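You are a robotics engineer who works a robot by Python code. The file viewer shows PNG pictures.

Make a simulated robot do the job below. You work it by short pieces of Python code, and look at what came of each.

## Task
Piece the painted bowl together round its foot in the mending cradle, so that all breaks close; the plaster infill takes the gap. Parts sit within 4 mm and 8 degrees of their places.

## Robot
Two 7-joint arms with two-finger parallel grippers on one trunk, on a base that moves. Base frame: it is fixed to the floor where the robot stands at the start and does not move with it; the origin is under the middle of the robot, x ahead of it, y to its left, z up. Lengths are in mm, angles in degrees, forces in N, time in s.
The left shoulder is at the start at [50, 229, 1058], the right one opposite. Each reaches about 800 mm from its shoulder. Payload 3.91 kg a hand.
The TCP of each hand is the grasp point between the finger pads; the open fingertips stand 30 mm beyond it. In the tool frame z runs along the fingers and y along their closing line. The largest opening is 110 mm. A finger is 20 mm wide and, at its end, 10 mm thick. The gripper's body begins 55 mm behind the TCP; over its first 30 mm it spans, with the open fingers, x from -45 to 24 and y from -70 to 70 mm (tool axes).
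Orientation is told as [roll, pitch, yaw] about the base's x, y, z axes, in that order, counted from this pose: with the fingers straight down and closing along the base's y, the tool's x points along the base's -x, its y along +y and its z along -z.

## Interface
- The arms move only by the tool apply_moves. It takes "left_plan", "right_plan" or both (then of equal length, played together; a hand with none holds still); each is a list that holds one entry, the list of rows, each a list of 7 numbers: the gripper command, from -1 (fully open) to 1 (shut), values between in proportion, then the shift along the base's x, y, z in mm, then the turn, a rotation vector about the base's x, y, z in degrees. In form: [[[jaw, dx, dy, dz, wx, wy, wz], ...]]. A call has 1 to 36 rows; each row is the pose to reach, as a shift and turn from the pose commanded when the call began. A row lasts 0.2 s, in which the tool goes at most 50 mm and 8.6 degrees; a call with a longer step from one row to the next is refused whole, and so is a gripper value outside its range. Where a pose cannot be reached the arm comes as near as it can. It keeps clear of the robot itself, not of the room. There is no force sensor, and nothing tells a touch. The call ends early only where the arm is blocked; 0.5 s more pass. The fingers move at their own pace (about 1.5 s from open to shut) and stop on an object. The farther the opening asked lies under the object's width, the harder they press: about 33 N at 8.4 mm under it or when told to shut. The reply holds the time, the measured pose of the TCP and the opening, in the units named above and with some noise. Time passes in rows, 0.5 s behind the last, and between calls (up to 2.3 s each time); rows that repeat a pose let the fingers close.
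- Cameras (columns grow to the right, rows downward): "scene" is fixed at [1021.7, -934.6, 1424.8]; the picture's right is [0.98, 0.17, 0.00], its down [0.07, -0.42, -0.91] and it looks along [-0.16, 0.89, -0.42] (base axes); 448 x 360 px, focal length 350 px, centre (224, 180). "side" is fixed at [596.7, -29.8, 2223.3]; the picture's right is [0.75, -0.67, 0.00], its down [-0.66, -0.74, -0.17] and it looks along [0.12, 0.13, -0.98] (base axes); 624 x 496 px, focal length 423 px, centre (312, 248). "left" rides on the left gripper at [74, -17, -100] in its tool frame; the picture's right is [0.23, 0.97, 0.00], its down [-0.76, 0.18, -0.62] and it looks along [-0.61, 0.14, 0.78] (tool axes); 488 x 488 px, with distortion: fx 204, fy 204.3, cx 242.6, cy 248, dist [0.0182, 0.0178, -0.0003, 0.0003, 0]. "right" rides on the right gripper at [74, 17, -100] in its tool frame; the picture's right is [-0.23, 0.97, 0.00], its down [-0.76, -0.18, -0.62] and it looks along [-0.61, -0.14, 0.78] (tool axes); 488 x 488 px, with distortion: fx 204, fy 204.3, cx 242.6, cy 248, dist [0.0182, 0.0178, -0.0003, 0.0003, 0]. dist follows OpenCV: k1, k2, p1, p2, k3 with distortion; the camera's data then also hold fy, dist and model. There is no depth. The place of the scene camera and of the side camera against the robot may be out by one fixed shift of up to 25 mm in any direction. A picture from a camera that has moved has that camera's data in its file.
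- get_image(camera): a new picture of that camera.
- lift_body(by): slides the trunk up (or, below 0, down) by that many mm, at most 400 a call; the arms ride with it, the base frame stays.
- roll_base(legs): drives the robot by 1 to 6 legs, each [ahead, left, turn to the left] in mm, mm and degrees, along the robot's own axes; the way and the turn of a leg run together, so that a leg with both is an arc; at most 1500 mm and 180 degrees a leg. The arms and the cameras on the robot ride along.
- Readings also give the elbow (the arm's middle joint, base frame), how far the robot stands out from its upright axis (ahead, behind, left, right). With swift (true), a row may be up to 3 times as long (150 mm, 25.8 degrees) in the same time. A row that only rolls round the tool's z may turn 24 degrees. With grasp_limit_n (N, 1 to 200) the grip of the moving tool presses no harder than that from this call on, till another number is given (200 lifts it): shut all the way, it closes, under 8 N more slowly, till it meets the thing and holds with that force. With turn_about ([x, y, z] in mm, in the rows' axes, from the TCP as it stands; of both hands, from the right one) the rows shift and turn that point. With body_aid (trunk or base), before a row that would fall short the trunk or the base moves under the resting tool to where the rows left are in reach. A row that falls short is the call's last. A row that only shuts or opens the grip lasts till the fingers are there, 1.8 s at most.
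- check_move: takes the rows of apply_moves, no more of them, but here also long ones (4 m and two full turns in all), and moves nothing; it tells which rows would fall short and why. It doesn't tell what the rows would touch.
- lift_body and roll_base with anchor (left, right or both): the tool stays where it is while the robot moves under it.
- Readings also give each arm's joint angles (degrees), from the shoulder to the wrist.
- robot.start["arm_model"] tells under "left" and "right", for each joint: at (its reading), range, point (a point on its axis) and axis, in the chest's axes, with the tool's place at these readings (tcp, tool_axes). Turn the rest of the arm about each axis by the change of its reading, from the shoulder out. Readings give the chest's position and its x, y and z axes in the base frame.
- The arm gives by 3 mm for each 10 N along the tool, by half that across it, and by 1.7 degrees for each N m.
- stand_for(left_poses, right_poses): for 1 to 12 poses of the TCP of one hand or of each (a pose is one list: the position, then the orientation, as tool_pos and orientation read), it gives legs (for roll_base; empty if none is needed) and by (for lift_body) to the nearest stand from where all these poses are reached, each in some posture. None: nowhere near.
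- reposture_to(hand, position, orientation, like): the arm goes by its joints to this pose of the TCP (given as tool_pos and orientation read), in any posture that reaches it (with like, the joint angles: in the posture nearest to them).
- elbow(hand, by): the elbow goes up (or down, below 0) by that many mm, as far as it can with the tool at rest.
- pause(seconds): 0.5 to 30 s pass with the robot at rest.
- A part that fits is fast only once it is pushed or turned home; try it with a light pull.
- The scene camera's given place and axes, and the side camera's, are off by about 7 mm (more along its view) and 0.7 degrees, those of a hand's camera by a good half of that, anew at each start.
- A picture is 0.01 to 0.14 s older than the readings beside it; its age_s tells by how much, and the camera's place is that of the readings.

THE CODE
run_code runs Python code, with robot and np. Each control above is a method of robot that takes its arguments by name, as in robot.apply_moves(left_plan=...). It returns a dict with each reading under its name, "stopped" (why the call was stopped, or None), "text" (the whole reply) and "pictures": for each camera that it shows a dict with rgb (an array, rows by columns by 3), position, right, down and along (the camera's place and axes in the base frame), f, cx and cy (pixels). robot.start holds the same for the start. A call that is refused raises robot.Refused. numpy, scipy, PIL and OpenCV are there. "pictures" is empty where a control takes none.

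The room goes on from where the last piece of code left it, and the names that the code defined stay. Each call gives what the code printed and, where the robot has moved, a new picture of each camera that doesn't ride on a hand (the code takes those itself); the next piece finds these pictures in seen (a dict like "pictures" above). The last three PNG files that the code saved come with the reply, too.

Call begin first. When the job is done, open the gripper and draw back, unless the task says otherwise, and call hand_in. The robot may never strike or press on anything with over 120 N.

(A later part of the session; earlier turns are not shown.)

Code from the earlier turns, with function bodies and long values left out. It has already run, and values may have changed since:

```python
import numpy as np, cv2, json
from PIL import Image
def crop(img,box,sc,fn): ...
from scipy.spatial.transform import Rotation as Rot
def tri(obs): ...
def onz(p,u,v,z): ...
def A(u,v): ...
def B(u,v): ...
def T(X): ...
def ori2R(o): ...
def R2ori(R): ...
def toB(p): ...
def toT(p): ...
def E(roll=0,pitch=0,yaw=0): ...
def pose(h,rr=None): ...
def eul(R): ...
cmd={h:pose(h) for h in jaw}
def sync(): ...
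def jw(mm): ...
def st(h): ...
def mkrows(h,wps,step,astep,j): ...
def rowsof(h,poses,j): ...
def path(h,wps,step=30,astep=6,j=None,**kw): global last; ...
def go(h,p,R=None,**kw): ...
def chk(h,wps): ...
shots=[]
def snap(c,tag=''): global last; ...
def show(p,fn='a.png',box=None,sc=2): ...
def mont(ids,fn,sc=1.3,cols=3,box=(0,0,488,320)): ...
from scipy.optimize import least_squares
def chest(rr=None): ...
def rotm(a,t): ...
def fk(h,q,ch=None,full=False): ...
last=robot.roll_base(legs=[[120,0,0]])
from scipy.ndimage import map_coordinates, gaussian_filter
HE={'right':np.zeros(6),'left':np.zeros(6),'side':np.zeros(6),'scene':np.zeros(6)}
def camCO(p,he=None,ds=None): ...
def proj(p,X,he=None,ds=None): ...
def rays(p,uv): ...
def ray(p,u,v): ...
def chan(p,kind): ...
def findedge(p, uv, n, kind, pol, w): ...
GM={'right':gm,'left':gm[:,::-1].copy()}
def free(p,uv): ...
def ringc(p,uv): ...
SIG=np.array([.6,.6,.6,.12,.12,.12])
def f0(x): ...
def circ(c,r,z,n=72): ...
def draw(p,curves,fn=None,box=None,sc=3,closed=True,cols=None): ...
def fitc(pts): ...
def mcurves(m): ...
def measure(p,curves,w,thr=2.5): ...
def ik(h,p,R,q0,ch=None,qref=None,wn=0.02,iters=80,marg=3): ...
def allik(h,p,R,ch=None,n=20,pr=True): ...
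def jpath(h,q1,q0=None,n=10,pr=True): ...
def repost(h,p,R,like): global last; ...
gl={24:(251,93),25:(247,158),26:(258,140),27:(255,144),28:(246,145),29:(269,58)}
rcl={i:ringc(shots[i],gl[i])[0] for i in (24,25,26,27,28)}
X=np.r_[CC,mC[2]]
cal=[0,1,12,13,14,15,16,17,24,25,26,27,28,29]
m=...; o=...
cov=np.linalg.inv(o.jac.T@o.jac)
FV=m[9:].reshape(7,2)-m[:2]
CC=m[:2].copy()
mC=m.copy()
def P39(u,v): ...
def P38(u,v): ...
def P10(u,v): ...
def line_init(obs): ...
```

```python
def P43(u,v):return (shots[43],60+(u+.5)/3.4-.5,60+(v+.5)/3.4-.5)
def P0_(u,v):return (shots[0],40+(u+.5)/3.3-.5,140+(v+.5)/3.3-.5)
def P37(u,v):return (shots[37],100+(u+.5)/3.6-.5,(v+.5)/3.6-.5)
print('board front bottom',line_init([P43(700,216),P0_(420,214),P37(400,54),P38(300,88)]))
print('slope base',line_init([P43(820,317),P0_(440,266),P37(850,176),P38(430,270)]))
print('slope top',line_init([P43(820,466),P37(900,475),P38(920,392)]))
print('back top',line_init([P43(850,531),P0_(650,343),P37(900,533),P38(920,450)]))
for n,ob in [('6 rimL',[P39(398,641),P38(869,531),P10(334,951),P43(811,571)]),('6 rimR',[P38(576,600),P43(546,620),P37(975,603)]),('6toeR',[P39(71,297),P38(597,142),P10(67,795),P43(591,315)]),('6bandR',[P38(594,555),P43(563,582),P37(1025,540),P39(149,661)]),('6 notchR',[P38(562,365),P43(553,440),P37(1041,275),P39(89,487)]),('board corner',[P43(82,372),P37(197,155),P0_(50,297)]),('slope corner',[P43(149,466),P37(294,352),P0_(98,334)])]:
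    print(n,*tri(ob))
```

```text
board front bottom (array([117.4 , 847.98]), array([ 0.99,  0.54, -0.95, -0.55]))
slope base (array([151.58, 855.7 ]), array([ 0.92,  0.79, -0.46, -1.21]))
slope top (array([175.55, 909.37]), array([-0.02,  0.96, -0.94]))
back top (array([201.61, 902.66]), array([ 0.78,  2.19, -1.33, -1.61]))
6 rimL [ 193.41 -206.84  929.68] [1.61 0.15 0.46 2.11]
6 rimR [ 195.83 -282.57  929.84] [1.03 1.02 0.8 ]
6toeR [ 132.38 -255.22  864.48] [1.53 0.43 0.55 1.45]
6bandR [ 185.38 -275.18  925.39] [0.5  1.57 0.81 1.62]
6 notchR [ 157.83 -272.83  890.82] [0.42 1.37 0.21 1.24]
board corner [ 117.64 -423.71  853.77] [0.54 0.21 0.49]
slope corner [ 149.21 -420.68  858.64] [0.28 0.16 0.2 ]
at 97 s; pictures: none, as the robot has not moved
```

```python
go('right',(30,-10,1000),E(0,-5,0))
for k in range(8):
    p=snap('right','still');c=ringc(p,proj(p,np.r_[CC,mC[2]])[0])[0]
    print(last['clock'],pose('right')[0],eul(pose('right')[1]),p['position'],'chest',chest()[0],'ring',c,'pred-obs',proj(p,np.r_[CC,mC[2]])[0]-c,p['age_s'])
    last=robot.pause(seconds=0.5)
```

```text
99.2 [  27.58   -9.78 1000.6 ] [-0.4 -4.8 -0.2] [ -52.39    7.03 1094.2 ] chest [-397.26    1.67 1057.3 ] ring [235.8  134.84] pred-obs [-0.33  0.02] 0.12
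99.7 [  27.67   -9.98 1000.9 ] [-0.3 -4.9  0.1] [ -53.13    6.61 1094.7 ] chest [-397.2     1.75 1057.3 ] ring [235.57 134.6 ] pred-obs [-0.5   0.32] 0.129
100.2 [  27.61  -10.06 1000.9 ] [-0.3 -4.9  0.1] [ -53.13    6.61 1094.7 ] chest [-397.2     1.75 1057.3 ] ring [235.72 134.54] pred-obs [-0.61  0.4 ] 0.138
100.7 [  27.68  -10.12 1001.  ] [-0.3 -4.9  0.1] [ -53.06    6.54 1094.7 ] chest [-397.2     1.75 1057.3 ] ring [235.73 134.51] pred-obs [-0.56  0.32] 0.113
101.2 [  27.68  -10.12 1000.9 ] [-0.3 -4.9  0.1] [ -53.13    6.61 1094.7 ] chest [-397.2     1.75 1057.3 ] ring [235.73 134.52] pred-obs [-0.61  0.42] 0.122
101.7 [  27.61  -10.06 1000.9 ] [-0.3 -4.9  0.1] [ -53.13    6.61 1094.7 ] chest [-397.2     1.75 1057.3 ] ring [235.69 134.54] pred-obs [-0.59  0.39] 0.131
102.2 [  27.61  -10.06 1000.9 ] [-0.3 -4.9  0.1] [ -53.13    6.61 1094.7 ] chest [-397.2     1.75 1057.3 ] ring [235.74 134.58] pred-obs [-0.61  0.37] 0.139
102.7 [  27.61  -10.06 1000.9 ] [-0.3 -4.9  0.1] [ -53.13    6.61 1094.7 ] chest [-397.2     1.75 1057.3 ] ring [235.72 134.55] pred-obs [-0.59  0.4 ] 0.115
at 103 s; pictures: scene, side
```

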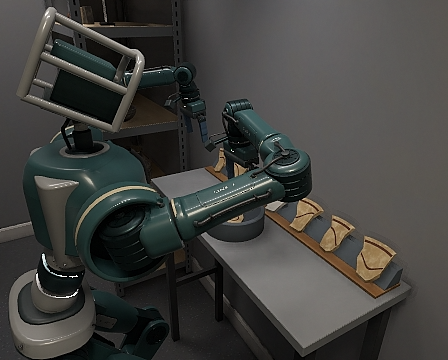

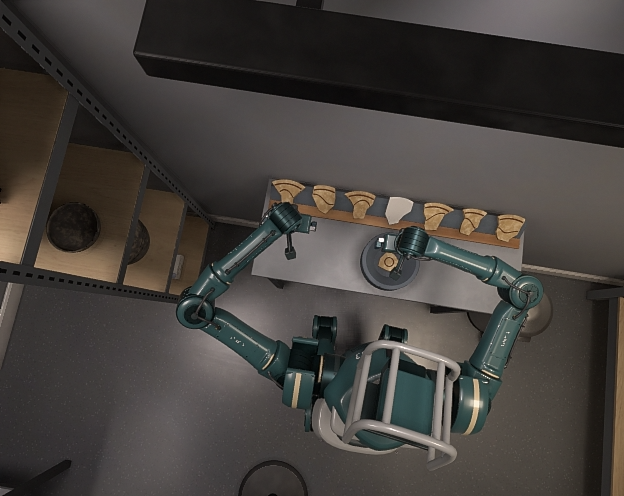

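```python
G=dict(t=8.0,Ro=46.5,al=52.5,H=73.0,Ri=42.6)
def zin(r,G=G): return np.minimum(G['H'],G['t']+np.maximum(0,(r-G['Ri'])*np.tan(np.radians(G['al']))))
def zout(r,G=G): return np.minimum(G['H'],np.maximum(0,(r-G['Ro'])*np.tan(np.radians(G['al']))))
def Rrim(G=G): return G['Ro']+G['H']/np.tan(np.radians(G['al']))
def Rrin(G=G): return G['Ri']+(G['H']-G['t'])/np.tan(np.radians(G['al']))
def X6(x): return np.array(x[:3],float),Rot.from_rotvec(x[3:6],degrees=True).as_matrix()
def planview(p,T_,xr=(20,112),yr=(-62,62),res=0.25):
    xs=np.arange(xr[1],xr[0],-res);ys=np.arange(yr[1],yr[0],-res);Xg,Yg=np.meshgrid(xs,ys,indexing='ij')
    P=np.c_[Xg.ravel(),Yg.ravel(),zin(np.hypot(Xg,Yg).ravel())]@T_[1].T+T_[0]
    uv=proj(p,P).astype(np.float32).reshape(Xg.shape+(2,))
    return cv2.remap(p['rgb'],uv[...,0],uv[...,1],cv2.INTER_CUBIC)
SP={k:np.array([99,v,857,0,0,0.]) for k,v in zip(range(1,8),(345,227,110,-10,-128,-246,-364))}
near={1:33,2:32,3:31,4:40,5:39,6:38,7:37};top={1:34,2:35,3:36,4:41,5:42,6:43,7:44}
rows=[np.hstack([planview(shots[d[k]],X6(SP[k]),res=0.6) for k in SP]) for d in (near,top,{1:19,2:20,3:2,4:3,5:4,6:5,7:6})]
Image.fromarray(np.vstack(rows)).save('a.png')
```

```text
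at 103 s; pictures: a.png
```

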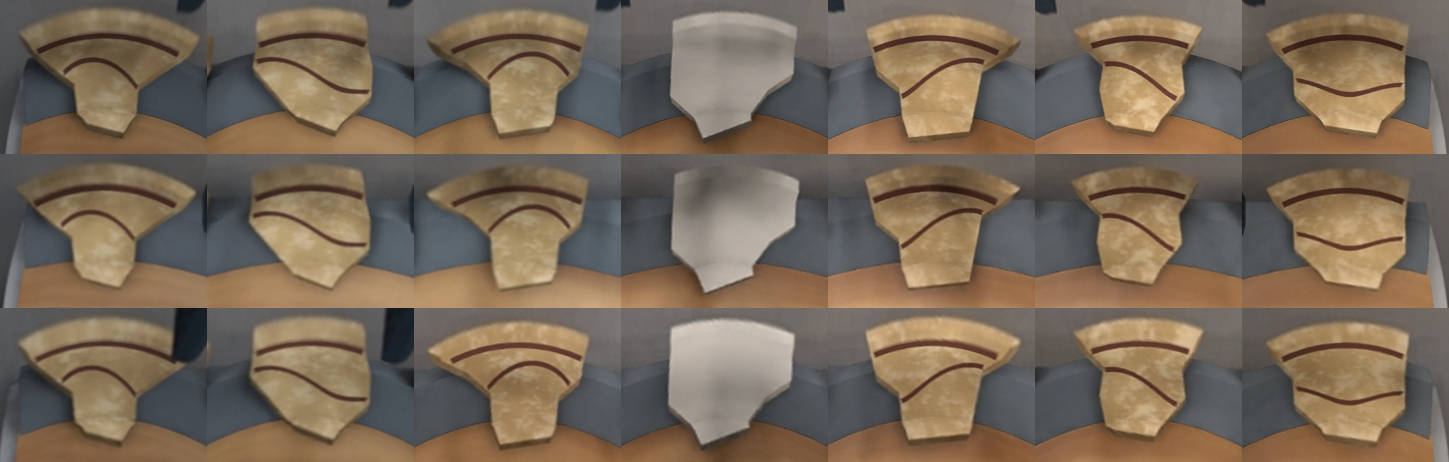

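```python
def gridview(p,T_,res=0.2,polys=()):
    im=planview(p,T_,res=res).copy();im=np.clip(im*1.25,0,255).astype(np.uint8)
    for x in range(20,112,10):
        r_=int(round((112-x)/res));cv2.line(im,(0,r_),(8,r_),(0,255,255),1);cv2.putText(im,str(x),(10,r_+4),0,0.4,(0,255,255),1)
        for y in range(-60,61,10): cv2.circle(im,(int(round((62-y)/res)),r_),1,(0,255,255),-1)
    for y in range(-60,61,20): cv2.putText(im,str(y),(int((62-y)/res)-10,12),0,0.4,(0,255,255),1)
    for P in polys: cv2.polylines(im,[np.round(np.c_[(62-P[:,1])/res,(112-P[:,0])/res]*16).astype(np.int32)],True,(0,255,0),1,cv2.LINE_AA,4)
    return im
ims=[gridview(shots[top[k]],X6(SP[k])) for k in SP]
Image.fromarray(np.vstack([np.hstack(ims[:2]),np.hstack(ims[2:4])])).save('a.png')
Image.fromarray(np.vstack([np.hstack(ims[4:6]),np.hstack([ims[6],gridview(shots[near[4]],X6(SP[4]))])])).save('b.png')
```

```text
at 103 s; pictures: a.png, b.png
```

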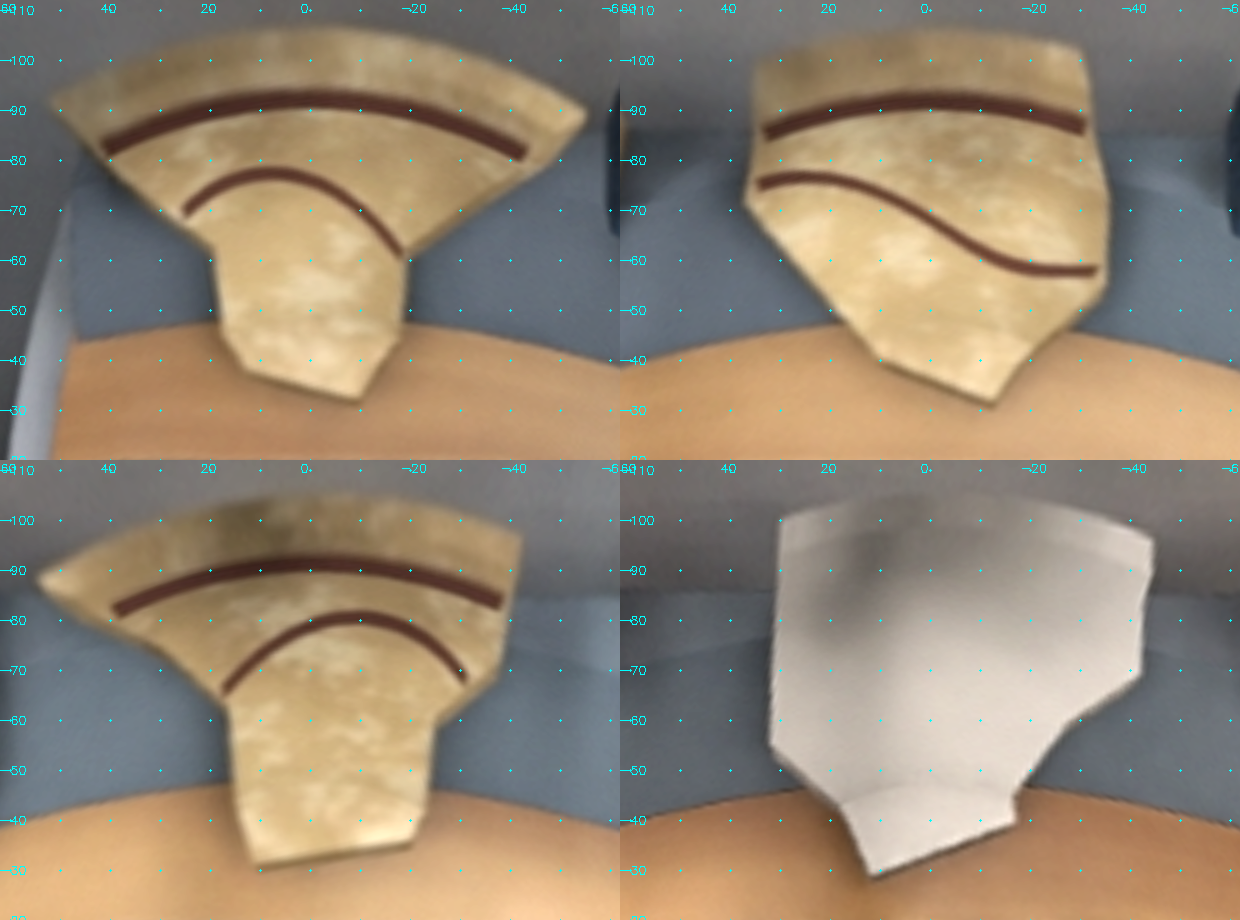

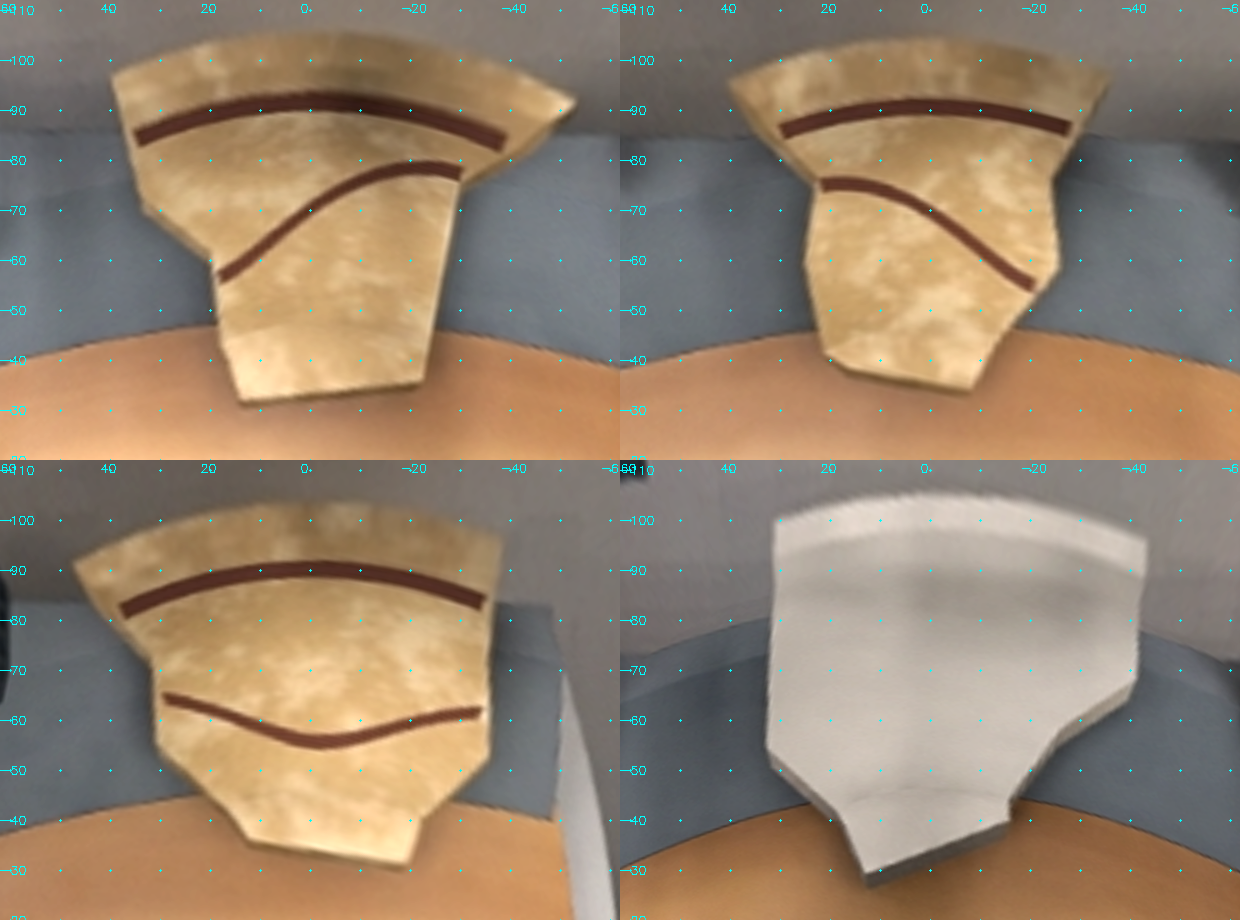

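```python
OL={1:([(32.6,-9.6),(46,-18.2),(61,-19.6),(73,-36),(89.4,-55.6)],[(38.4,13),(46,17.6),(62,19.4),(73,34),(92,52)]),
2:([(32,-12.2),(42,-21),(53.6,-35),(72,-36),(102.4,-30.6)],[(40.4,10),(45,15),(58,26),(71.4,37),(99.4,35)]),
3:([(35.6,-20),(42.4,-23.2),(59,-25),(68.6,-37.4),(96.6,-42.6)],[(31.6,11),(45,15),(63,16.4),(74,31),(88,54.4)]),
4:([(40,-17.2),(45,-17),(59.6,-27.4),(69.4,-42),(96,-44.8)],[(29.4,11.8),(42.4,17.6),(55,32.2),(76,31),(100,30)]),
5:([(36.2,-22.4),(43,-23.6),(59,-27),(74,-30),(92,-53.4)],[(31.6,13.8),(43,17.6),(60.6,19.4),(71,33.4),(96.6,39.8)]),
6:([(34.4,-8.4),(44,-14),(58.4,-25.8),(75,-24.6),(97,-36.4)],[(38.6,16.4),(42,21.6),(59.6,25.2),(74,22.8),(95.6,40.4)]),
7:([(31.4,-19.4),(40.6,-22.6),(53,-35.8),(70,-36),(96.4,-38.6)],[(36,12.2),(42,17),(54.4,30.6),(72,31.6),(91,47.4)])}
off={1:(3.5,-2.5),2:(3.5,-2),3:(2.5,-1),4:(3,-3),5:(3,-2),6:(2.5,1),7:(1.5,-1)}
VX={}
for k in OL:
    VX[k]=np.array(OL[k][0]+OL[k][1][::-1],float)-off[k]   # CCW: right side out, left side in
    SP[k]=np.array([99+off[k][0],SP[k][1]+off[k][1],857,0,0,0.])
G.update(b1=87.3,b2=90.8)
NS=[3,7,7,9,18,9,7,7,3,9]
def outline(V,G=G):
    V=V.copy();R=Rrim(G)
    for j in(4,5):V[j]*=R/np.hypot(*V[j])
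    return V
def spts(V,G=G,band=True):
    """sample points, tangents (as second points), kind: 0 top,1 bottom,2 rim,3/4 band"""
    V=outline(V,G);xy=[];xy2=[];kind=[]
    for j in range(10):
        f=(np.arange(NS[j])+0.75)/(NS[j]+0.5);a,b=V[j],V[(j+1)%10]
        if j==4:
            t0,t1=np.arctan2(a[1],a[0]),np.arctan2(b[1],b[0]);t=t0+f*(t1-t0);R=Rrim(G)
            xy.append(R*np.c_[np.cos(t),np.sin(t)]);xy2.append(R*np.c_[np.cos(t+.002),np.sin(t+.002)]);kind+= [2]*NS[j]
        else:
            xy.append(a+f[:,None]*(b-a));xy2.append(a+(f[:,None]+.005)*(b-a));kind+=[0]*NS[j]
    xy=np.vstack(xy);xy2=np.vstack(xy2);kind=np.array(kind);n=len(xy)
    def up(q,fz):return np.c_[q,fz(np.hypot(q[:,0],q[:,1]),G)]
    P=[up(xy,zin),up(xy,zout)];P2=[up(xy2,zin),up(xy2,zout)];K=[kind,np.where(kind==2,-1,1)]
    a,b=(V[3]+V[4])/2,(V[5]+V[6])/2;t=np.linspace(np.arctan2(a[1],a[0])+.06,np.arctan2(b[1],b[0])-.06,14)
    for kk,rr in((3,G['b1']),(4,G['b2'])):
        P.append(up(rr*np.c_[np.cos(t),np.sin(t)],zin));P2.append(up(rr*np.c_[np.cos(t+.002),np.sin(t+.002)],zin));K.append(np.full(14,kk if band else -1))
    return np.vstack(P),np.vstack(P2),np.concatenate(K),n
def dense(V,G=G,ds=2.0):
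    V=outline(V,G);out=[]
    for j in range(10):
        a,b=V[j],V[(j+1)%10];n=int(np.ceil(np.linalg.norm(b-a)/ds));f=np.arange(n)/n
        if j==4:
            t0,t1=np.arctan2(a[1],a[0]),np.arctan2(b[1],b[0]);t=t0+f*(t1-t0);out.append(Rrim(G)*np.c_[np.cos(t),np.sin(t)])
        else: out.append(a+f[:,None]*(b-a))
    q=np.vstack(out);r=np.hypot(*q.T);return np.c_[q,zin(r,G)],np.c_[q,zout(r,G)]
def tf(T_,P): return P@T_[1].T+T_[0]
def smask(p,V,T_,sc=3):
    a,b=dense(V);h,w=p['rgb'].shape[:2];m=np.zeros((h*sc,w*sc),np.uint8)
    ua=np.round(((proj(p,tf(T_,a))+.5)*sc-.5)*16).astype(np.int32);ub=np.round(((proj(p,tf(T_,b))+.5)*sc-.5)*16).astype(np.int32)
    cv2.fillPoly(m,[ua],1,shift=4);cv2.fillPoly(m,[ub],1,shift=4)
    for i in range(len(ua)):
        j=(i+1)%len(ua);cv2.fillConvexPoly(m,np.array([ua[i],ua[j],ub[j],ub[i]]),1,shift=4)
    return m
def look(m,uv,sc=3):
    ij=np.round((uv+.5)*sc-.5).astype(int);return m[np.clip(ij[:,1],0,m.shape[0]-1),np.clip(ij[:,0],0,m.shape[1]-1)]
def rgbedge(p,uv,n,w,prior=None):
    if '_rgb' not in p: p['_rgb']=[gaussian_filter(p['rgb'][...,c].astype(float),0.5) for c in range(3)]
    ts=np.arange(-w-0.5,w+0.51,0.25);t_=np.c_[-n[:,1],n[:,0]];a=0
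    for o_ in(-1,0,1):
        P=uv[:,None,:]+ts[None,:,None]*n[:,None,:]+o_*t_[:,None,:]
        a=a+np.stack([cv2.remap(c.astype(np.float32),P[...,0].astype(np.float32),P[...,1].astype(np.float32),cv2.INTER_CUBIC) for c in p['_rgb']],-1)/3
    d=a[:,4:]-a[:,:-4];tt=ts[2:-2]
    gr=np.sqrt(d.mean(-1)**2+2.0*(d[...,0]-d[...,2])**2+2.0*(d[...,0]-d[...,1])**2)
    k=(gr*np.exp(-0.5*(tt/(1.3*w))**2)).argmax(1);i=np.arange(len(k))
    for _ in range(4):
        kk=np.clip(k,1,len(tt)-2);k=np.where(gr[i,kk+1]>gr[i,kk],kk+1,np.where(gr[i,kk-1]>gr[i,kk],kk-1,kk))
    ok=(k>0)&(k<len(tt)-1);kk=np.clip(k,1,len(tt)-2)
    den=gr[i,kk-1]-2*gr[i,kk]+gr[i,kk+1];offs=0.5*(gr[i,kk-1]-gr[i,kk+1])/(den-1e-9)
    t=tt[kk]+0.25*np.clip(offs,-1,1);h,w_=p['rgb'].shape[:2]
    ok&=(uv[:,0]>5)&(uv[:,0]<w_-5)&(uv[:,1]>5)&(uv[:,1]<h-5)
    return uv+t[:,None]*n,gr[i,kk],ok
def smeasure(p,k,T_,w,occ=None,thr=5,V=None):
    V=VX[k] if V is None else V
    P,P2,K,n0=spts(V,G,k!=4);W=tf(T_,P);C,o=camCO(p)
    if ((W-o)@C[:,2]).min()<20: return None
    uv=proj(p,W)
    if (np.abs(uv-244).max(1)<244).mean()<0.3 or np.abs(uv).max()>1500: return None
    t=proj(p,tf(T_,P2))-uv;t/=np.linalg.norm(t,axis=1)[:,None];n=np.c_[-t[:,1],t[:,0]]
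    m=smask(p,V,T_);sil=(look(m,uv+1.0*n)+look(m,uv-1.0*n)==1)&(look(m,uv+3*n)+look(m,uv-3*n)==1)
    ol=(o-T_[0])@T_[1];d=(P2-P)[:n0];nf=np.c_[d[:,1],-d[:,0],0*d[:,0]];facing=((ol-P[:n0])*nf).sum(1)>0
    wid=np.abs(((uv[n0:2*n0]-uv[:n0])*n[:n0]).sum(1))
    r=np.hypot(P[:,0],P[:,1]);sa,ca=np.sin(np.radians(G['al'])),np.cos(np.radians(G['al']))
    nin=np.where(((r>G['Ri'])&(r<Rrin()))[:,None],np.c_[-sa*P[:,0]/r,-sa*P[:,1]/r,np.full(len(r),ca)],[0,0,1.])
    dv=ol-P;dv/=np.linalg.norm(dv,axis=1)[:,None];topvis=(dv*nin).sum(1)
    use=np.zeros(len(P),bool)
    use[:n0]=np.where(K[:n0]==2,sil[:n0],np.where(facing,(wid>3.0)&((topvis[:n0]>0.2)|sil[:n0]),sil[:n0]&(wid>0.5)))
    use[n0:2*n0]=(K[n0:2*n0]==1)&sil[n0:2*n0]&((wid>3.0)|~facing)
    use[2*n0:]=(K[2*n0:]>0)&(topvis[2*n0:]>0.25)
    q,gv,ok=rgbedge(p,uv,n,w);ok&=use&(gv>thr)
    if p.get('gm') is not None: ok&=look(p['gm'],uv,1)==0
    else: ok&=free(p,uv)
    if occ is not None: ok&=look(occ,uv)==0
    return q,n,ok
def wire(k,T_,V=None):
    a,b=dense(VX[k] if V is None else V);return [tf(T_,a),tf(T_,b)]
Image.fromarray(np.vstack([draw(shots[i],sum([wire(k,X6(SP[k])) for k in ks],[]),box=(0,20,488,250),sc=2.8,cols=[(0,255,0),(255,0,255)]*3) for i,ks in((39,(4,5,6)),(32,(1,2,3)))])).save('a.png')
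```

```text
at 103 s; pictures: a.png
```

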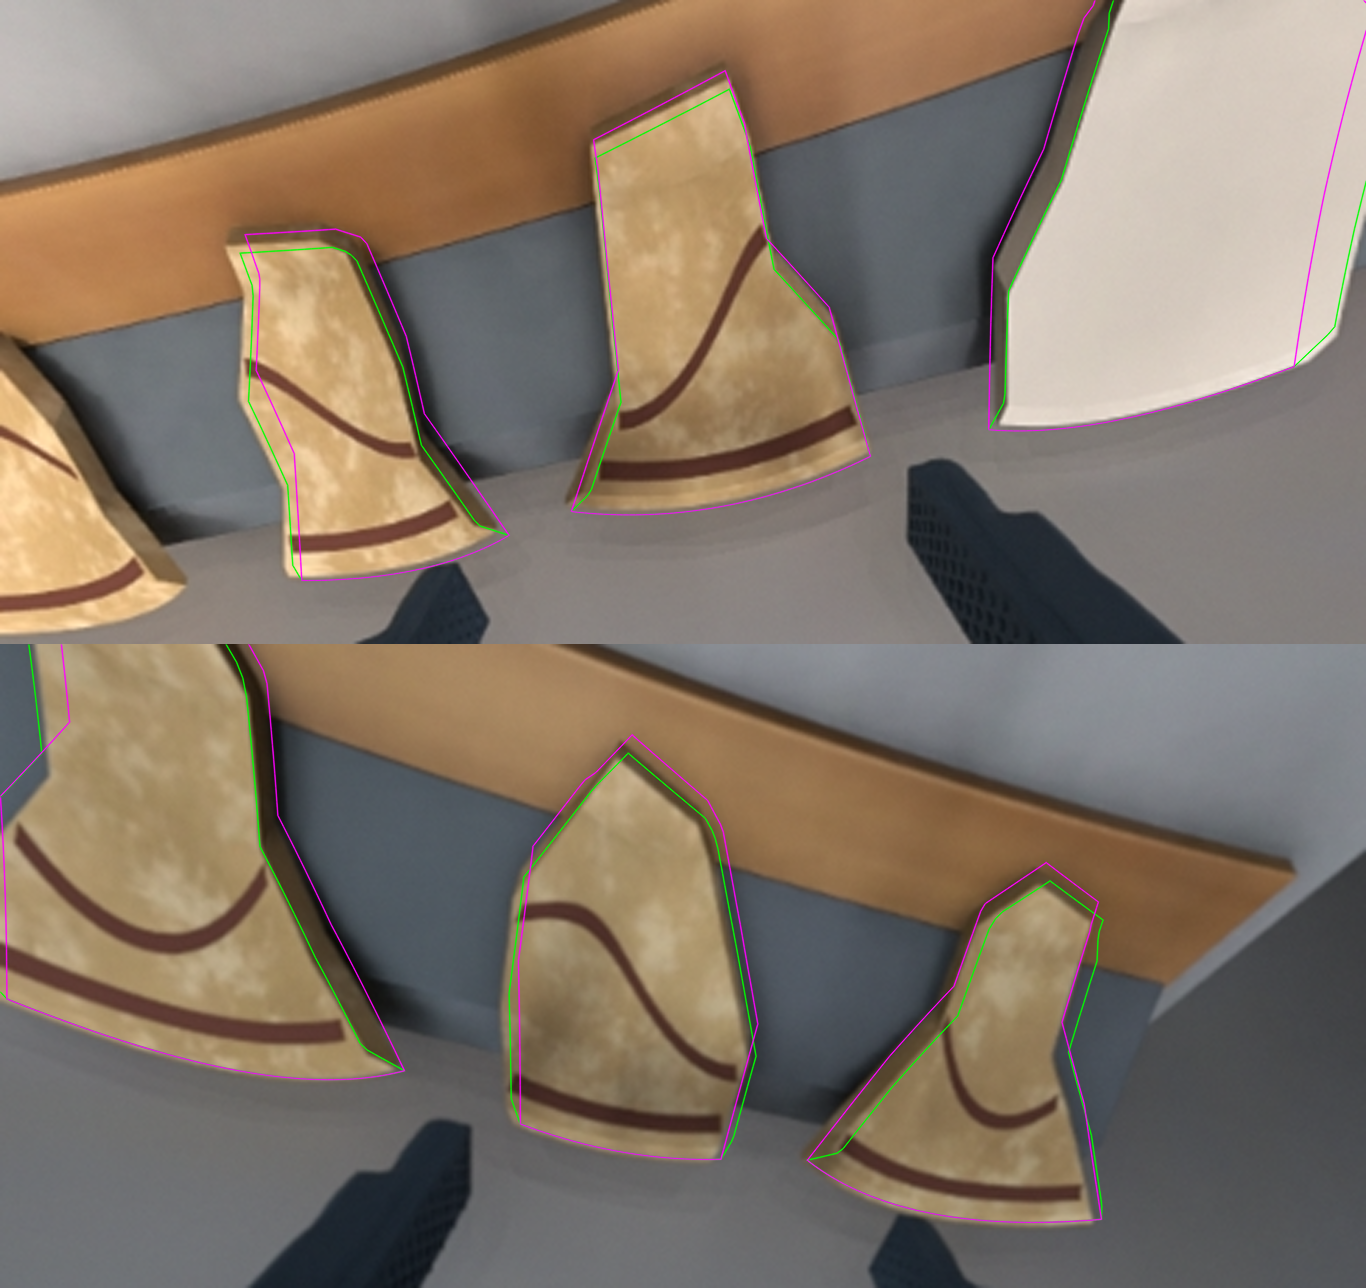

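```python
import time
def cradle_occ(p,sc=3):
    P=np.vstack([circ(CC,93,909),circ(CC,93,852)]);C,o=camCO(p);m=np.zeros((488*sc,488*sc),np.uint8)
    Y=(P-o)@C;good=(Y[:,2]>0.45*np.linalg.norm(Y,axis=1))
    if good.sum()>3: cv2.fillConvexPoly(m,cv2.convexHull(np.round(proj(p,P[good])*sc).astype(np.int32)),1)
    return m
GK=['t','Ro','al','H','Ri','b1','b2']
def camjac(p,W,n):
    e0=proj(p,W);JX=np.stack([((proj(p,W+d*.01)-e0)*n).sum(1)/.01 for d in np.eye(3)],1)
    Jc=np.stack([((proj(p,W,None,p['ds']+d*.01)-e0)*n).sum(1)/.01 for d in np.eye(6)],1)
    return e0,JX,Jc
def BA(use,w,iters=3,fixshape=False):
    global mC,CC,FV
    for i in use: shots[i].setdefault('ds',np.zeros(6))
    ob={}
    for i in use:
        p=shots[i];occ=cradle_occ(p)
        for k in SP:
            r_=smeasure(p,k,X6(SP[k]),w,occ)
            if r_ is not None and r_[2].sum()>15: ob[i,k]=r_
        if i in cal: ob[i,0]=measure(p,mcurves(mC),min(w,2),2.0)
    iG=0;iH={'right':7,'left':13};iC=19;iS={k:42+26*(k-1) for k in SP};iD={i:42+26*7+6*j for j,i in enumerate(use)};N=42+26*7+6*len(use)
    for it in range(iters):
        Wd={};dW={};idx={}
        for k in SP:
            x0=np.r_[[G[a] for a in GK],SP[k],VX[k].ravel()]
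            def fw(x): return tf(X6(x[7:13]),spts(x[13:].reshape(10,2),dict(zip(GK,x[:7])))[0])
            Wd[k]=fw(x0);dW[k]=np.stack([(fw(x0+d*.01)-Wd[k])/.01 for d in np.eye(33)],2);idx[k]=np.r_[np.arange(7),iS[k]+np.arange(26)]
        fw=lambda x:np.concatenate([c[0] for c in mcurves(x)])
        Wd[0]=fw(mC);dW[0]=np.stack([(fw(mC+d*.01)-Wd[0])/.01 for d in np.eye(23)],2);idx[0]=iC+np.arange(23)
        Hh=np.zeros((N,N));gg=np.zeros(N);es=[]
        for (i,k),(q,n,ok) in ob.items():
            p=shots[i];e0,JX,Jc=camjac(p,Wd[k][ok],n[ok]);e=((e0-q[ok])*n[ok]).sum(1);es.append(e)
            J=np.c_[np.einsum('ij,ijk->ik',JX,dW[k][ok]),Jc,Jc];ii=np.r_[idx[k],iH[p['cam']]+np.arange(6),iD[i]+np.arange(6)]
            wt=1/(0.6**2)/(1+(e/(0.3*w))**2)
            Hh[np.ix_(ii,ii)]+=J.T@(J*wt[:,None]);gg[ii]+=J.T@(wt*e)
        def pri(j,val,sig): Hh[j,j]+=1/sig**2;gg[j]+=val/sig**2
        for h in iH:
            for a in range(6):pri(iH[h]+a,HE[h][a],3 if a<3 else .4)
        for i in use:
            for a in range(6):pri(iD[i]+a,shots[i]['ds'][a],SIG[a]*1.2)
        for k in SP:
            pri(iS[k]+5,SP[k][5],.05);pri(iS[k]+3,SP[k][3],2);pri(iS[k]+4,SP[k][4],2)
            for a in range(20): pri(iS[k]+6+a,0,.01 if fixshape else 1.5)
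        pri(2,G['al']-np.degrees(np.arctan2(mC[6]-mC[8],mC[5]-mC[7])),.3);pri(1,G['Ro']-mC[7],.7)
        for a in range(7): pri(a,0,2)
        dx=-np.linalg.solve(Hh+1e-4*np.eye(N),gg)
        for a,nm in enumerate(GK):G[nm]+=dx[a]
        for h in iH:HE[h]=HE[h]+dx[iH[h]:iH[h]+6]
        mC=mC+dx[iC:iC+23]
        for k in SP: SP[k]=SP[k]+dx[iS[k]:iS[k]+6];VX[k]=outline(VX[k]+dx[iS[k]+6:iS[k]+26].reshape(10,2))
        for i in use: shots[i]['ds']=shots[i]['ds']+dx[iD[i]:iD[i]+6]
    es=np.concatenate(es);CC=mC[:2].copy();FV=mC[9:].reshape(7,2)-CC
    print('w',w,'n',len(es),'med',np.median(np.abs(es)),'rms',es.std(),{a:round(float(b),2) for a,b in G.items()})
    return Hh
use=list(range(0,45));cal=[0,1,12,13,14,15,16,17,24,25,26,27,28,29]
t0=time.time()
BA(use,4.5,2,True);BA(use,3.5,2,True);BA(use,2.5,2);BA(use,2,2);Hh=BA(use,1.5,2);print(time.time()-t0)
print(HE,mC[:9])
for k in SP:print(k,SP[k])
Image.fromarray(np.vstack([draw(shots[i],sum([wire(k,X6(SP[k])) for k in ks],[]),box=(0,20,488,250),sc=2.8,cols=[(0,255,0),(255,0,255)]*3) for i,ks in((39,(4,5,6)),(32,(1,2,3)))])).save('a.png')
```

```text
w 4.5 n 15949 med 0.2716229932354922 rms 1.039705632196562 {'t': 6.33, 'Ro': 46.56, 'al': 52.58, 'H': 70.91, 'Ri': 43.43, 'b1': 87.23, 'b2': 90.55}
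w 3.5 n 14720 med 0.18390558274316293 rms 0.7419680851451907 {'t': 6.19, 'Ro': 47.08, 'al': 52.95, 'H': 70.75, 'Ri': 43.59, 'b1': 86.83, 'b2': 90.15}
w 2.5 n 14847 med 0.11126847452461511 rms 0.37154215129751655 {'t': 7.53, 'Ro': 47.83, 'al': 53.43, 'H': 71.8, 'Ri': 45.05, 'b1': 87.22, 'b2': 90.54}
w 2 n 15941 med 0.096640078440697 rms 0.2180040722319788 {'t': 7.57, 'Ro': 47.94, 'al': 53.49, 'H': 71.89, 'Ri': 45.17, 'b1': 87.27, 'b2': 90.59}
w 1.5 n 16135 med 0.09603164906796266 rms 0.20185410785096528 {'t': 7.58, 'Ro': 47.94, 'al': 53.42, 'H': 71.83, 'Ri': 45.17, 'b1': 87.33, 'b2': 90.65}
18.18126392364502
{'right': array([ 1.74,  0.17,  3.67, -0.24, -0.01, -0.32]), 'left': array([-3.76, -1.73, -4.24, -0.43,  0.39,  0.4 ]), 'side': array([0., 0., 0., 0., 0., 0.]), 'scene': array([0., 0., 0., 0., 0., 0.])} [  5.25  -9.93 874.46  12.07  15.82  77.85 907.2   46.63 866.42]
1 [104.25 343.82 859.52   0.39   0.94   0.  ]
2 [103.92 225.69 859.33   0.19   0.84   0.  ]
3 [103.08 107.8  859.49  -0.1    1.03   0.  ]
4 [102.57 -10.24 859.47  -0.11   0.95   0.  ]
5 [ 101.79 -128.57  859.6    -0.09    1.21   -0.  ]
6 [ 101.3  -246.43  859.44   -0.16    1.15    0.  ]
7 [ 100.97 -364.7   859.06   -0.17    1.     -0.  ]
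at 103 s; pictures: a.png
```

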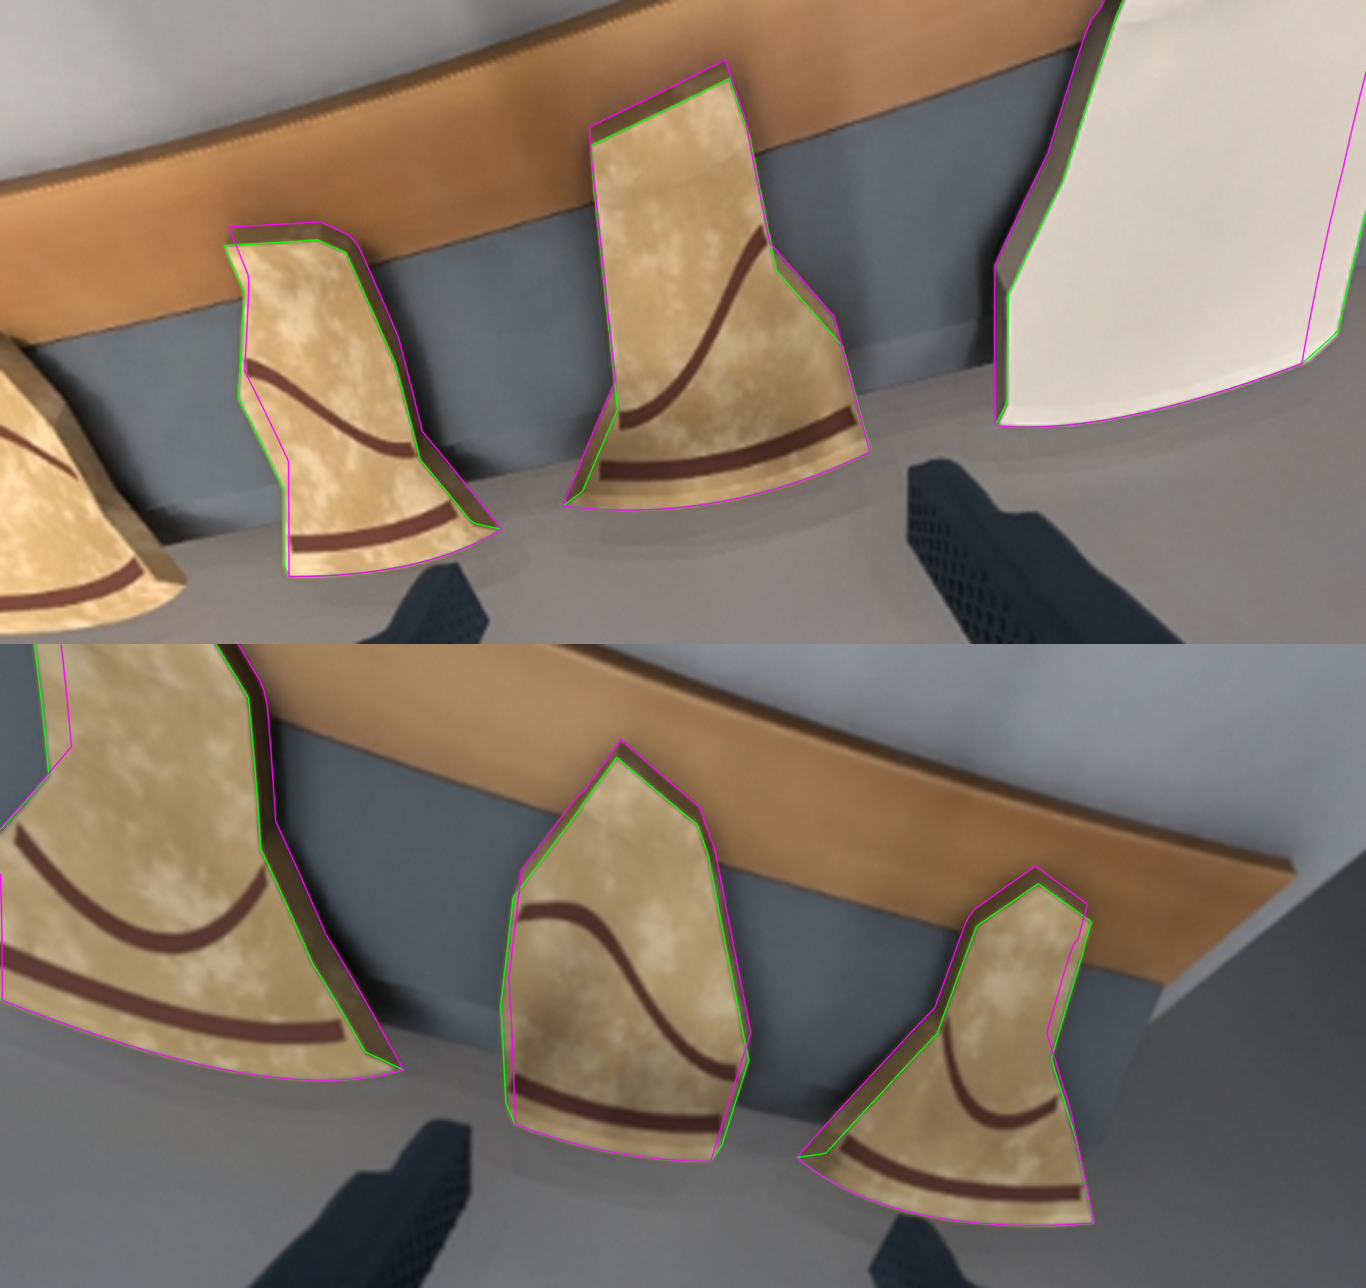

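```python
import inspect
def BA(use,w,iters=3,fixshape=False):
    global mC,CC,FV
    for i in use: shots[i].setdefault('ds',np.zeros(6))
    ob={}
    for i in use:
        p=shots[i];occ=cradle_occ(p)
        for k in SP:
            r_=smeasure(p,k,X6(SP[k]),w,occ)
            if r_ is not None and r_[2].sum()>15: ob[i,k]=r_
        if i in cal: ob[i,0]=measure(p,mcurves(mC),min(w,2),2.0)
    iH={'right':7,'left':13};iC=19;iS={k:42+26*(k-1) for k in SP};iD={i:42+26*7+6*j for j,i in enumerate(use)};N=42+26*7+6*len(use)
    for it in range(iters):
        Wd={};dW={};idx={}
        for k in SP:
            x0=np.r_[[G[a] for a in GK],SP[k],VX[k].ravel()]
            def fw(x): return tf(X6(x[7:13]),spts(x[13:].reshape(10,2),dict(zip(GK,x[:7])))[0])
            Wd[k]=fw(x0);dW[k]=np.stack([(fw(x0+d*.01)-Wd[k])/.01 for d in np.eye(33)],2);idx[k]=np.r_[np.arange(7),iS[k]+np.arange(26)]
        fw=lambda x:np.concatenate([c[0] for c in mcurves(x)])
        Wd[0]=fw(mC);dW[0]=np.stack([(fw(mC+d*.01)-Wd[0])/.01 for d in np.eye(23)],2);idx[0]=iC+np.arange(23)
        Hh=np.zeros((N,N));gg=np.zeros(N);es=[]
        for (i,k),(q,n,ok) in ob.items():
            p=shots[i];e0,JX,Jc=camjac(p,Wd[k][ok],n[ok]);e=((e0-q[ok])*n[ok]).sum(1);es.append(e)
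            J=np.c_[np.einsum('ij,ijk->ik',JX,dW[k][ok]),Jc,Jc];ii=np.r_[idx[k],iH[p['cam']]+np.arange(6),iD[i]+np.arange(6)]
            wt=1/(0.6**2)/(1+(e/(0.3*w))**2)
            Hh[np.ix_(ii,ii)]+=J.T@(J*wt[:,None]);gg[ii]+=J.T@(wt*e)
        def pri(j,val,sig): Hh[j,j]+=1/sig**2;gg[j]+=val/sig**2
        for h in iH:
            for a in range(6):pri(iH[h]+a,HE[h][a],3 if a<3 else .4)
        for i in use:
            for a in range(6):pri(iD[i]+a,shots[i]['ds'][a],SIG[a]*1.2)
        for k in SP:
            pri(iS[k]+5,SP[k][5],.05);pri(iS[k]+3,SP[k][3],.3);pri(iS[k]+4,SP[k][4],1)
            for a in range(20): pri(iS[k]+6+a,0,.01 if fixshape else 1.5)
        pri(2,G['al']-52.5,.02)
        for a in range(7): pri(a,0,2)
        dx=-np.linalg.solve(Hh+1e-4*np.eye(N),gg)
        for a,nm in enumerate(GK):G[nm]+=dx[a]
        for h in iH:HE[h]=HE[h]+dx[iH[h]:iH[h]+6]
        mC=mC+dx[iC:iC+23]
        for k in SP: SP[k]=SP[k]+dx[iS[k]:iS[k]+6];VX[k]=outline(VX[k]+dx[iS[k]+6:iS[k]+26].reshape(10,2))
        for i in use: shots[i]['ds']=shots[i]['ds']+dx[iD[i]:iD[i]+6]
    es=np.concatenate(es);CC=mC[:2].copy();FV=mC[9:].reshape(7,2)-CC
    print('w',w,'n',len(es),'med',np.median(np.abs(es)),'rms',es.std(),{a:round(float(b),2) for a,b in G.items()})
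    return Hh
BA(use,2,4);Hh=BA(use,1.5,4)
print(HE,mC[:9],Rrim(),Rrin(),np.degrees(np.arctan2(mC[6]-mC[8],mC[5]-mC[7])))
for k in SP:
    print(k,SP[k]);print('  r',np.hypot(*VX[k].T));print('  th',np.degrees(np.arctan2(VX[k][:,1],VX[k][:,0])))
print(np.std([shots[i]['ds'] for i in use],0))
edge={4:(1,0),6:(2,1),5:(3,2),2:(4,3),3:(5,4),7:(6,5),1:(0,6)}
order=[3,2,5,6,4,1,7]
def R2(a):a=np.radians(a);return np.array([[np.cos(a),-np.sin(a)],[np.sin(a),np.cos(a)]])
AZ={}
for k,(a,b) in edge.items():
    m1=(FV[a]+FV[b])/2;m2=(VX[k][0]+VX[k][9])/2;AZ[k]=np.degrees(np.arctan2(m1[1],m1[0])-np.arctan2(m2[1],m2[0]))
print(AZ)
def plotasm(poses,fn='a.png',sc=5):
    im=np.full((240*sc//1,240*sc//1,3),255,np.uint8)
    def px(P):return np.round(np.c_[(120-P[:,1])*sc,(120-P[:,0])*sc]*16).astype(np.int32)
    cv2.polylines(im,[px(FV)],True,(0,0,0),1,cv2.LINE_AA,4)
    for k,(d,a) in poses.items():
        P=dense(VX[k])[0][:,:2]@R2(a).T+d;cv2.polylines(im,[px(P)],True,[(200,0,0),(0,130,0),(0,0,220)][order.index(k)%3 if k!=7 else 1],1,cv2.LINE_AA,4)
        cv2.putText(im,str(k),tuple(int(x) for x in px(P.mean(0)[None])[0]//16),0,1,(0,0,0),2)
    Image.fromarray(im).save(fn)
plotasm({k:(np.zeros(2),AZ[k]) for k in AZ})
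```

```text
w 2 n 16032 med 0.096825995722114 rms 0.22115601269014432 {'t': 7.76, 'Ro': 48.15, 'al': 52.52, 'H': 70.93, 'Ri': 45.49, 'b1': 88.45, 'b2': 91.84}
w 1.5 n 16132 med 0.09527821805623371 rms 0.2064886115746683 {'t': 7.75, 'Ro': 48.34, 'al': 52.52, 'H': 70.92, 'Ri': 45.66, 'b1': 88.63, 'b2': 92.02}
{'right': array([ 1.72,  0.14,  3.67, -0.24, -0.01, -0.31]), 'left': array([-3.73, -1.73, -4.24, -0.42,  0.38,  0.4 ]), 'side': array([0., 0., 0., 0., 0., 0.]), 'scene': array([0., 0., 0., 0., 0., 0.])} [  5.24  -9.93 874.46  12.07  15.82  77.84 907.2   46.62 866.42] 102.72706119817641 94.10494665168547 52.55907179370804
1 [103.91 343.83 858.77   0.26  -0.02  -0.  ]
  r [ 29.31  45.39  63.97  78.28 102.73 102.73  78.07  63.6   45.82  35.08]
  th [-20.51 -23.87 -18.52 -25.82 -33.61  31.56  25.83  18.29  22.77  19.71]
2 [103.45 225.68 858.7    0.16  -0.06  -0.  ]
  r [ 30.39  46.22  63.66  79.51 102.73 102.73  79.46  61.78  45.87  38.14]
  th [-23.34 -27.11 -33.16 -26.46 -16.45  20.02  29.13  25.58  19.97  16.55]
3 [102.67 107.8  858.81  -0.05   0.1    0.  ]
  r [ 37.14  45.08  63.58  79.48 102.73 102.73  79.63  63.58  45.81  30.43]
  th [-29.62 -28.06 -21.49 -27.55 -23.62  34.39  24.03  17.04  22.54  24.81]
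4 [102.17 -10.31 858.78  -0.16   0.01   0.  ]
  r [ 39.24  45.88  63.45  79.38 102.73 102.73  76.89  63.62  45.83  29.34]
  th [-21.81 -18.94 -23.95 -31.07 -24.3   18.36  26.38  32.89  26.82  28.99]
5 [ 101.39 -128.54  858.92   -0.08    0.27   -0.  ]
  r [ 38.24  45.29  61.5   79.6  102.73 102.73  79.68  63.74  45.15  32.39]
  th [-32.48 -29.79 -24.87 -21.73 -31.04  23.79  26.85  19.91  25.48  28.59]
6 [ 100.9  -246.42  858.76   -0.14    0.23   -0.  ]
  r [ 32.67  45.47  63.47  79.64 102.73 102.73  79.58  63.61  45.46  39.31]
  th [-14.33 -18.49 -24.88 -18.19 -21.62  23.87  16.65  23.34  27.78  24.64]
7 [ 100.54 -364.62  858.38   -0.09    0.07    0.  ]
  r [ 35.12  45.42  63.64  80.58 102.73 102.73  79.44  63.58  45.85  37.33]
  th [-30.92 -28.28 -33.73 -25.68 -21.35  28.56  24.67  30.25  23.1   21.06]
[0.66 0.49 0.76 0.09 0.11 0.16]
{4: np.float64(141.01411331237338), 6: np.float64(91.9656284796775), 5: np.float64(44.77624913716172), 2: np.float64(-6.871739913008227), 3: np.float64(-59.175346651327885), 7: np.float64(-112.6899106550169), 1: np.float64(-165.58567291887746)}
at 103 s; pictures: a.png
```

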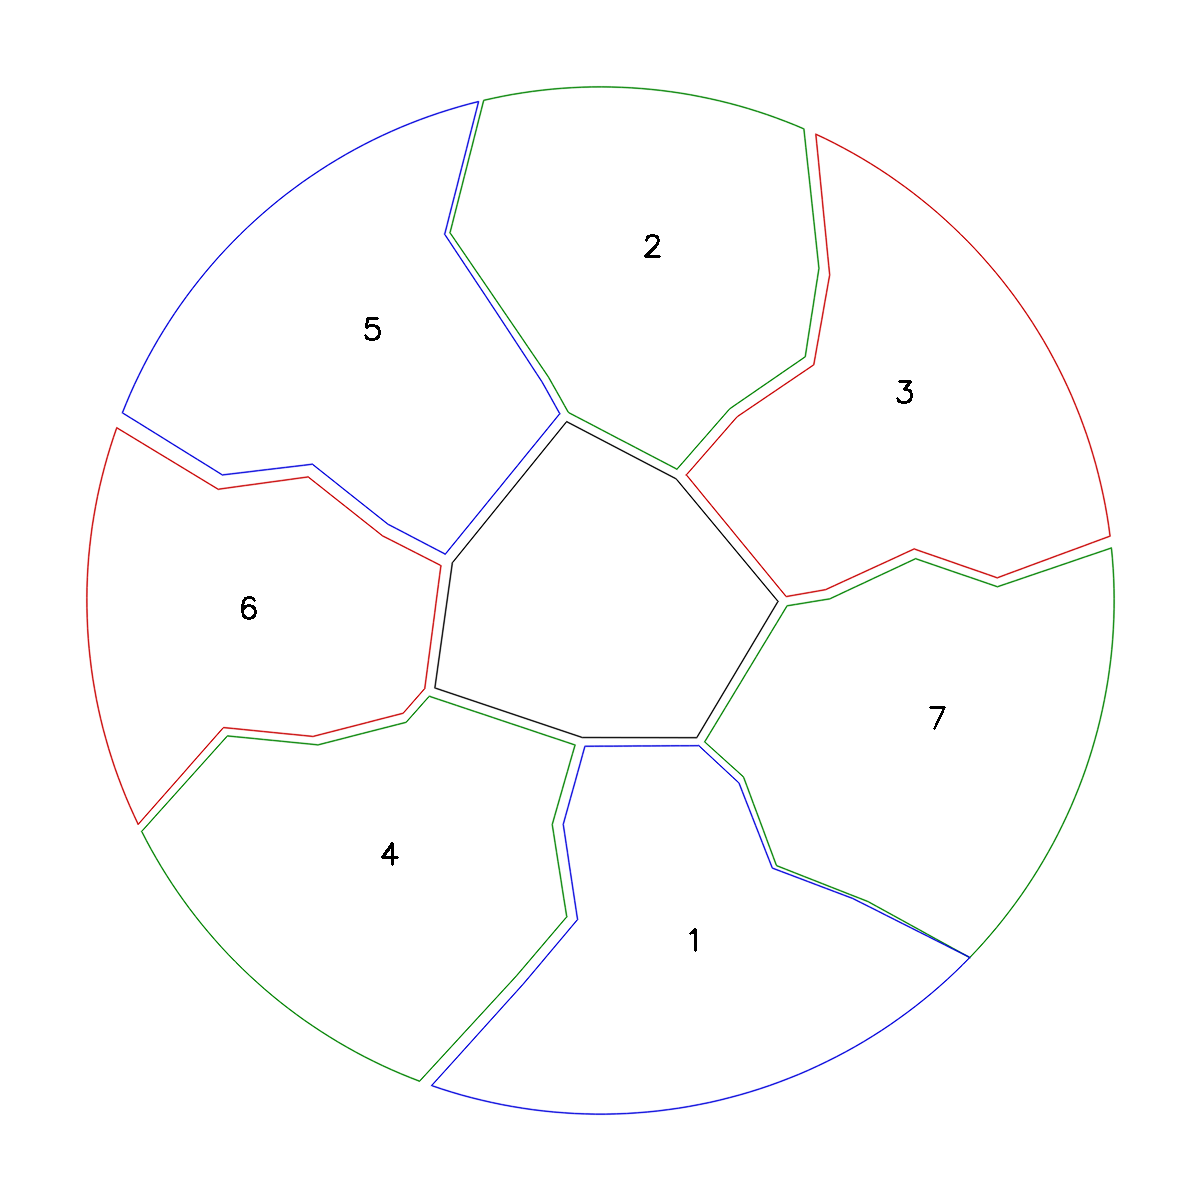

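```python
go('right',(0,-60,1010),E(0,0,0))
fs=[]
for mm in (110,80,50,20):
    path('right',[cmd['right']],j=jw(mm));last=robot.pause(seconds=0.6);p=snap('right','fing');fs.append(p['id']);print(last['right_opening'])
print(chk('left',[((0,200,1080),E(0,-30,-45)),((15,110,1080),E(0,-60,-90))]))
path('left',[((0,200,1080),E(0,-30,-45)),((15,110,1080),E(0,-60,-90))]);st('left')
p=snap('left','grip');show(p,'a.png',(60,0,420,300),3.5)
go('right',(0,-60,1010),E(0,0,-90));st('right')
p=snap('left','grip');show(p,'b.png',(60,0,420,300),3.5)
mont(fs,'c.png',2.5,2,(100,150,400,320))
```

```text
109.8
80.1
49.9
20.0
every row is in reach
left p [  15.56  110.68 1079.2 ] eul [  0.5 -60.  -90.4] open 110.1 q [109.4, 59.9, -92.0, 109.5, 145.9, -55.5, -49.3] elb [-187.18  490.61 1114.8 ] stopped None
right p [  -0.06  -59.18 1010.  ] eul [ -0.1   0.  -90.2] open 20.0 q [113.1, 26.5, -91.6, 103.0, -67.7, 93.9, -12.6] elb [ -83.95 -343.95 1171.2 ] stopped None
at 117 s; pictures: scene, side, a.png, b.png, c.png
```

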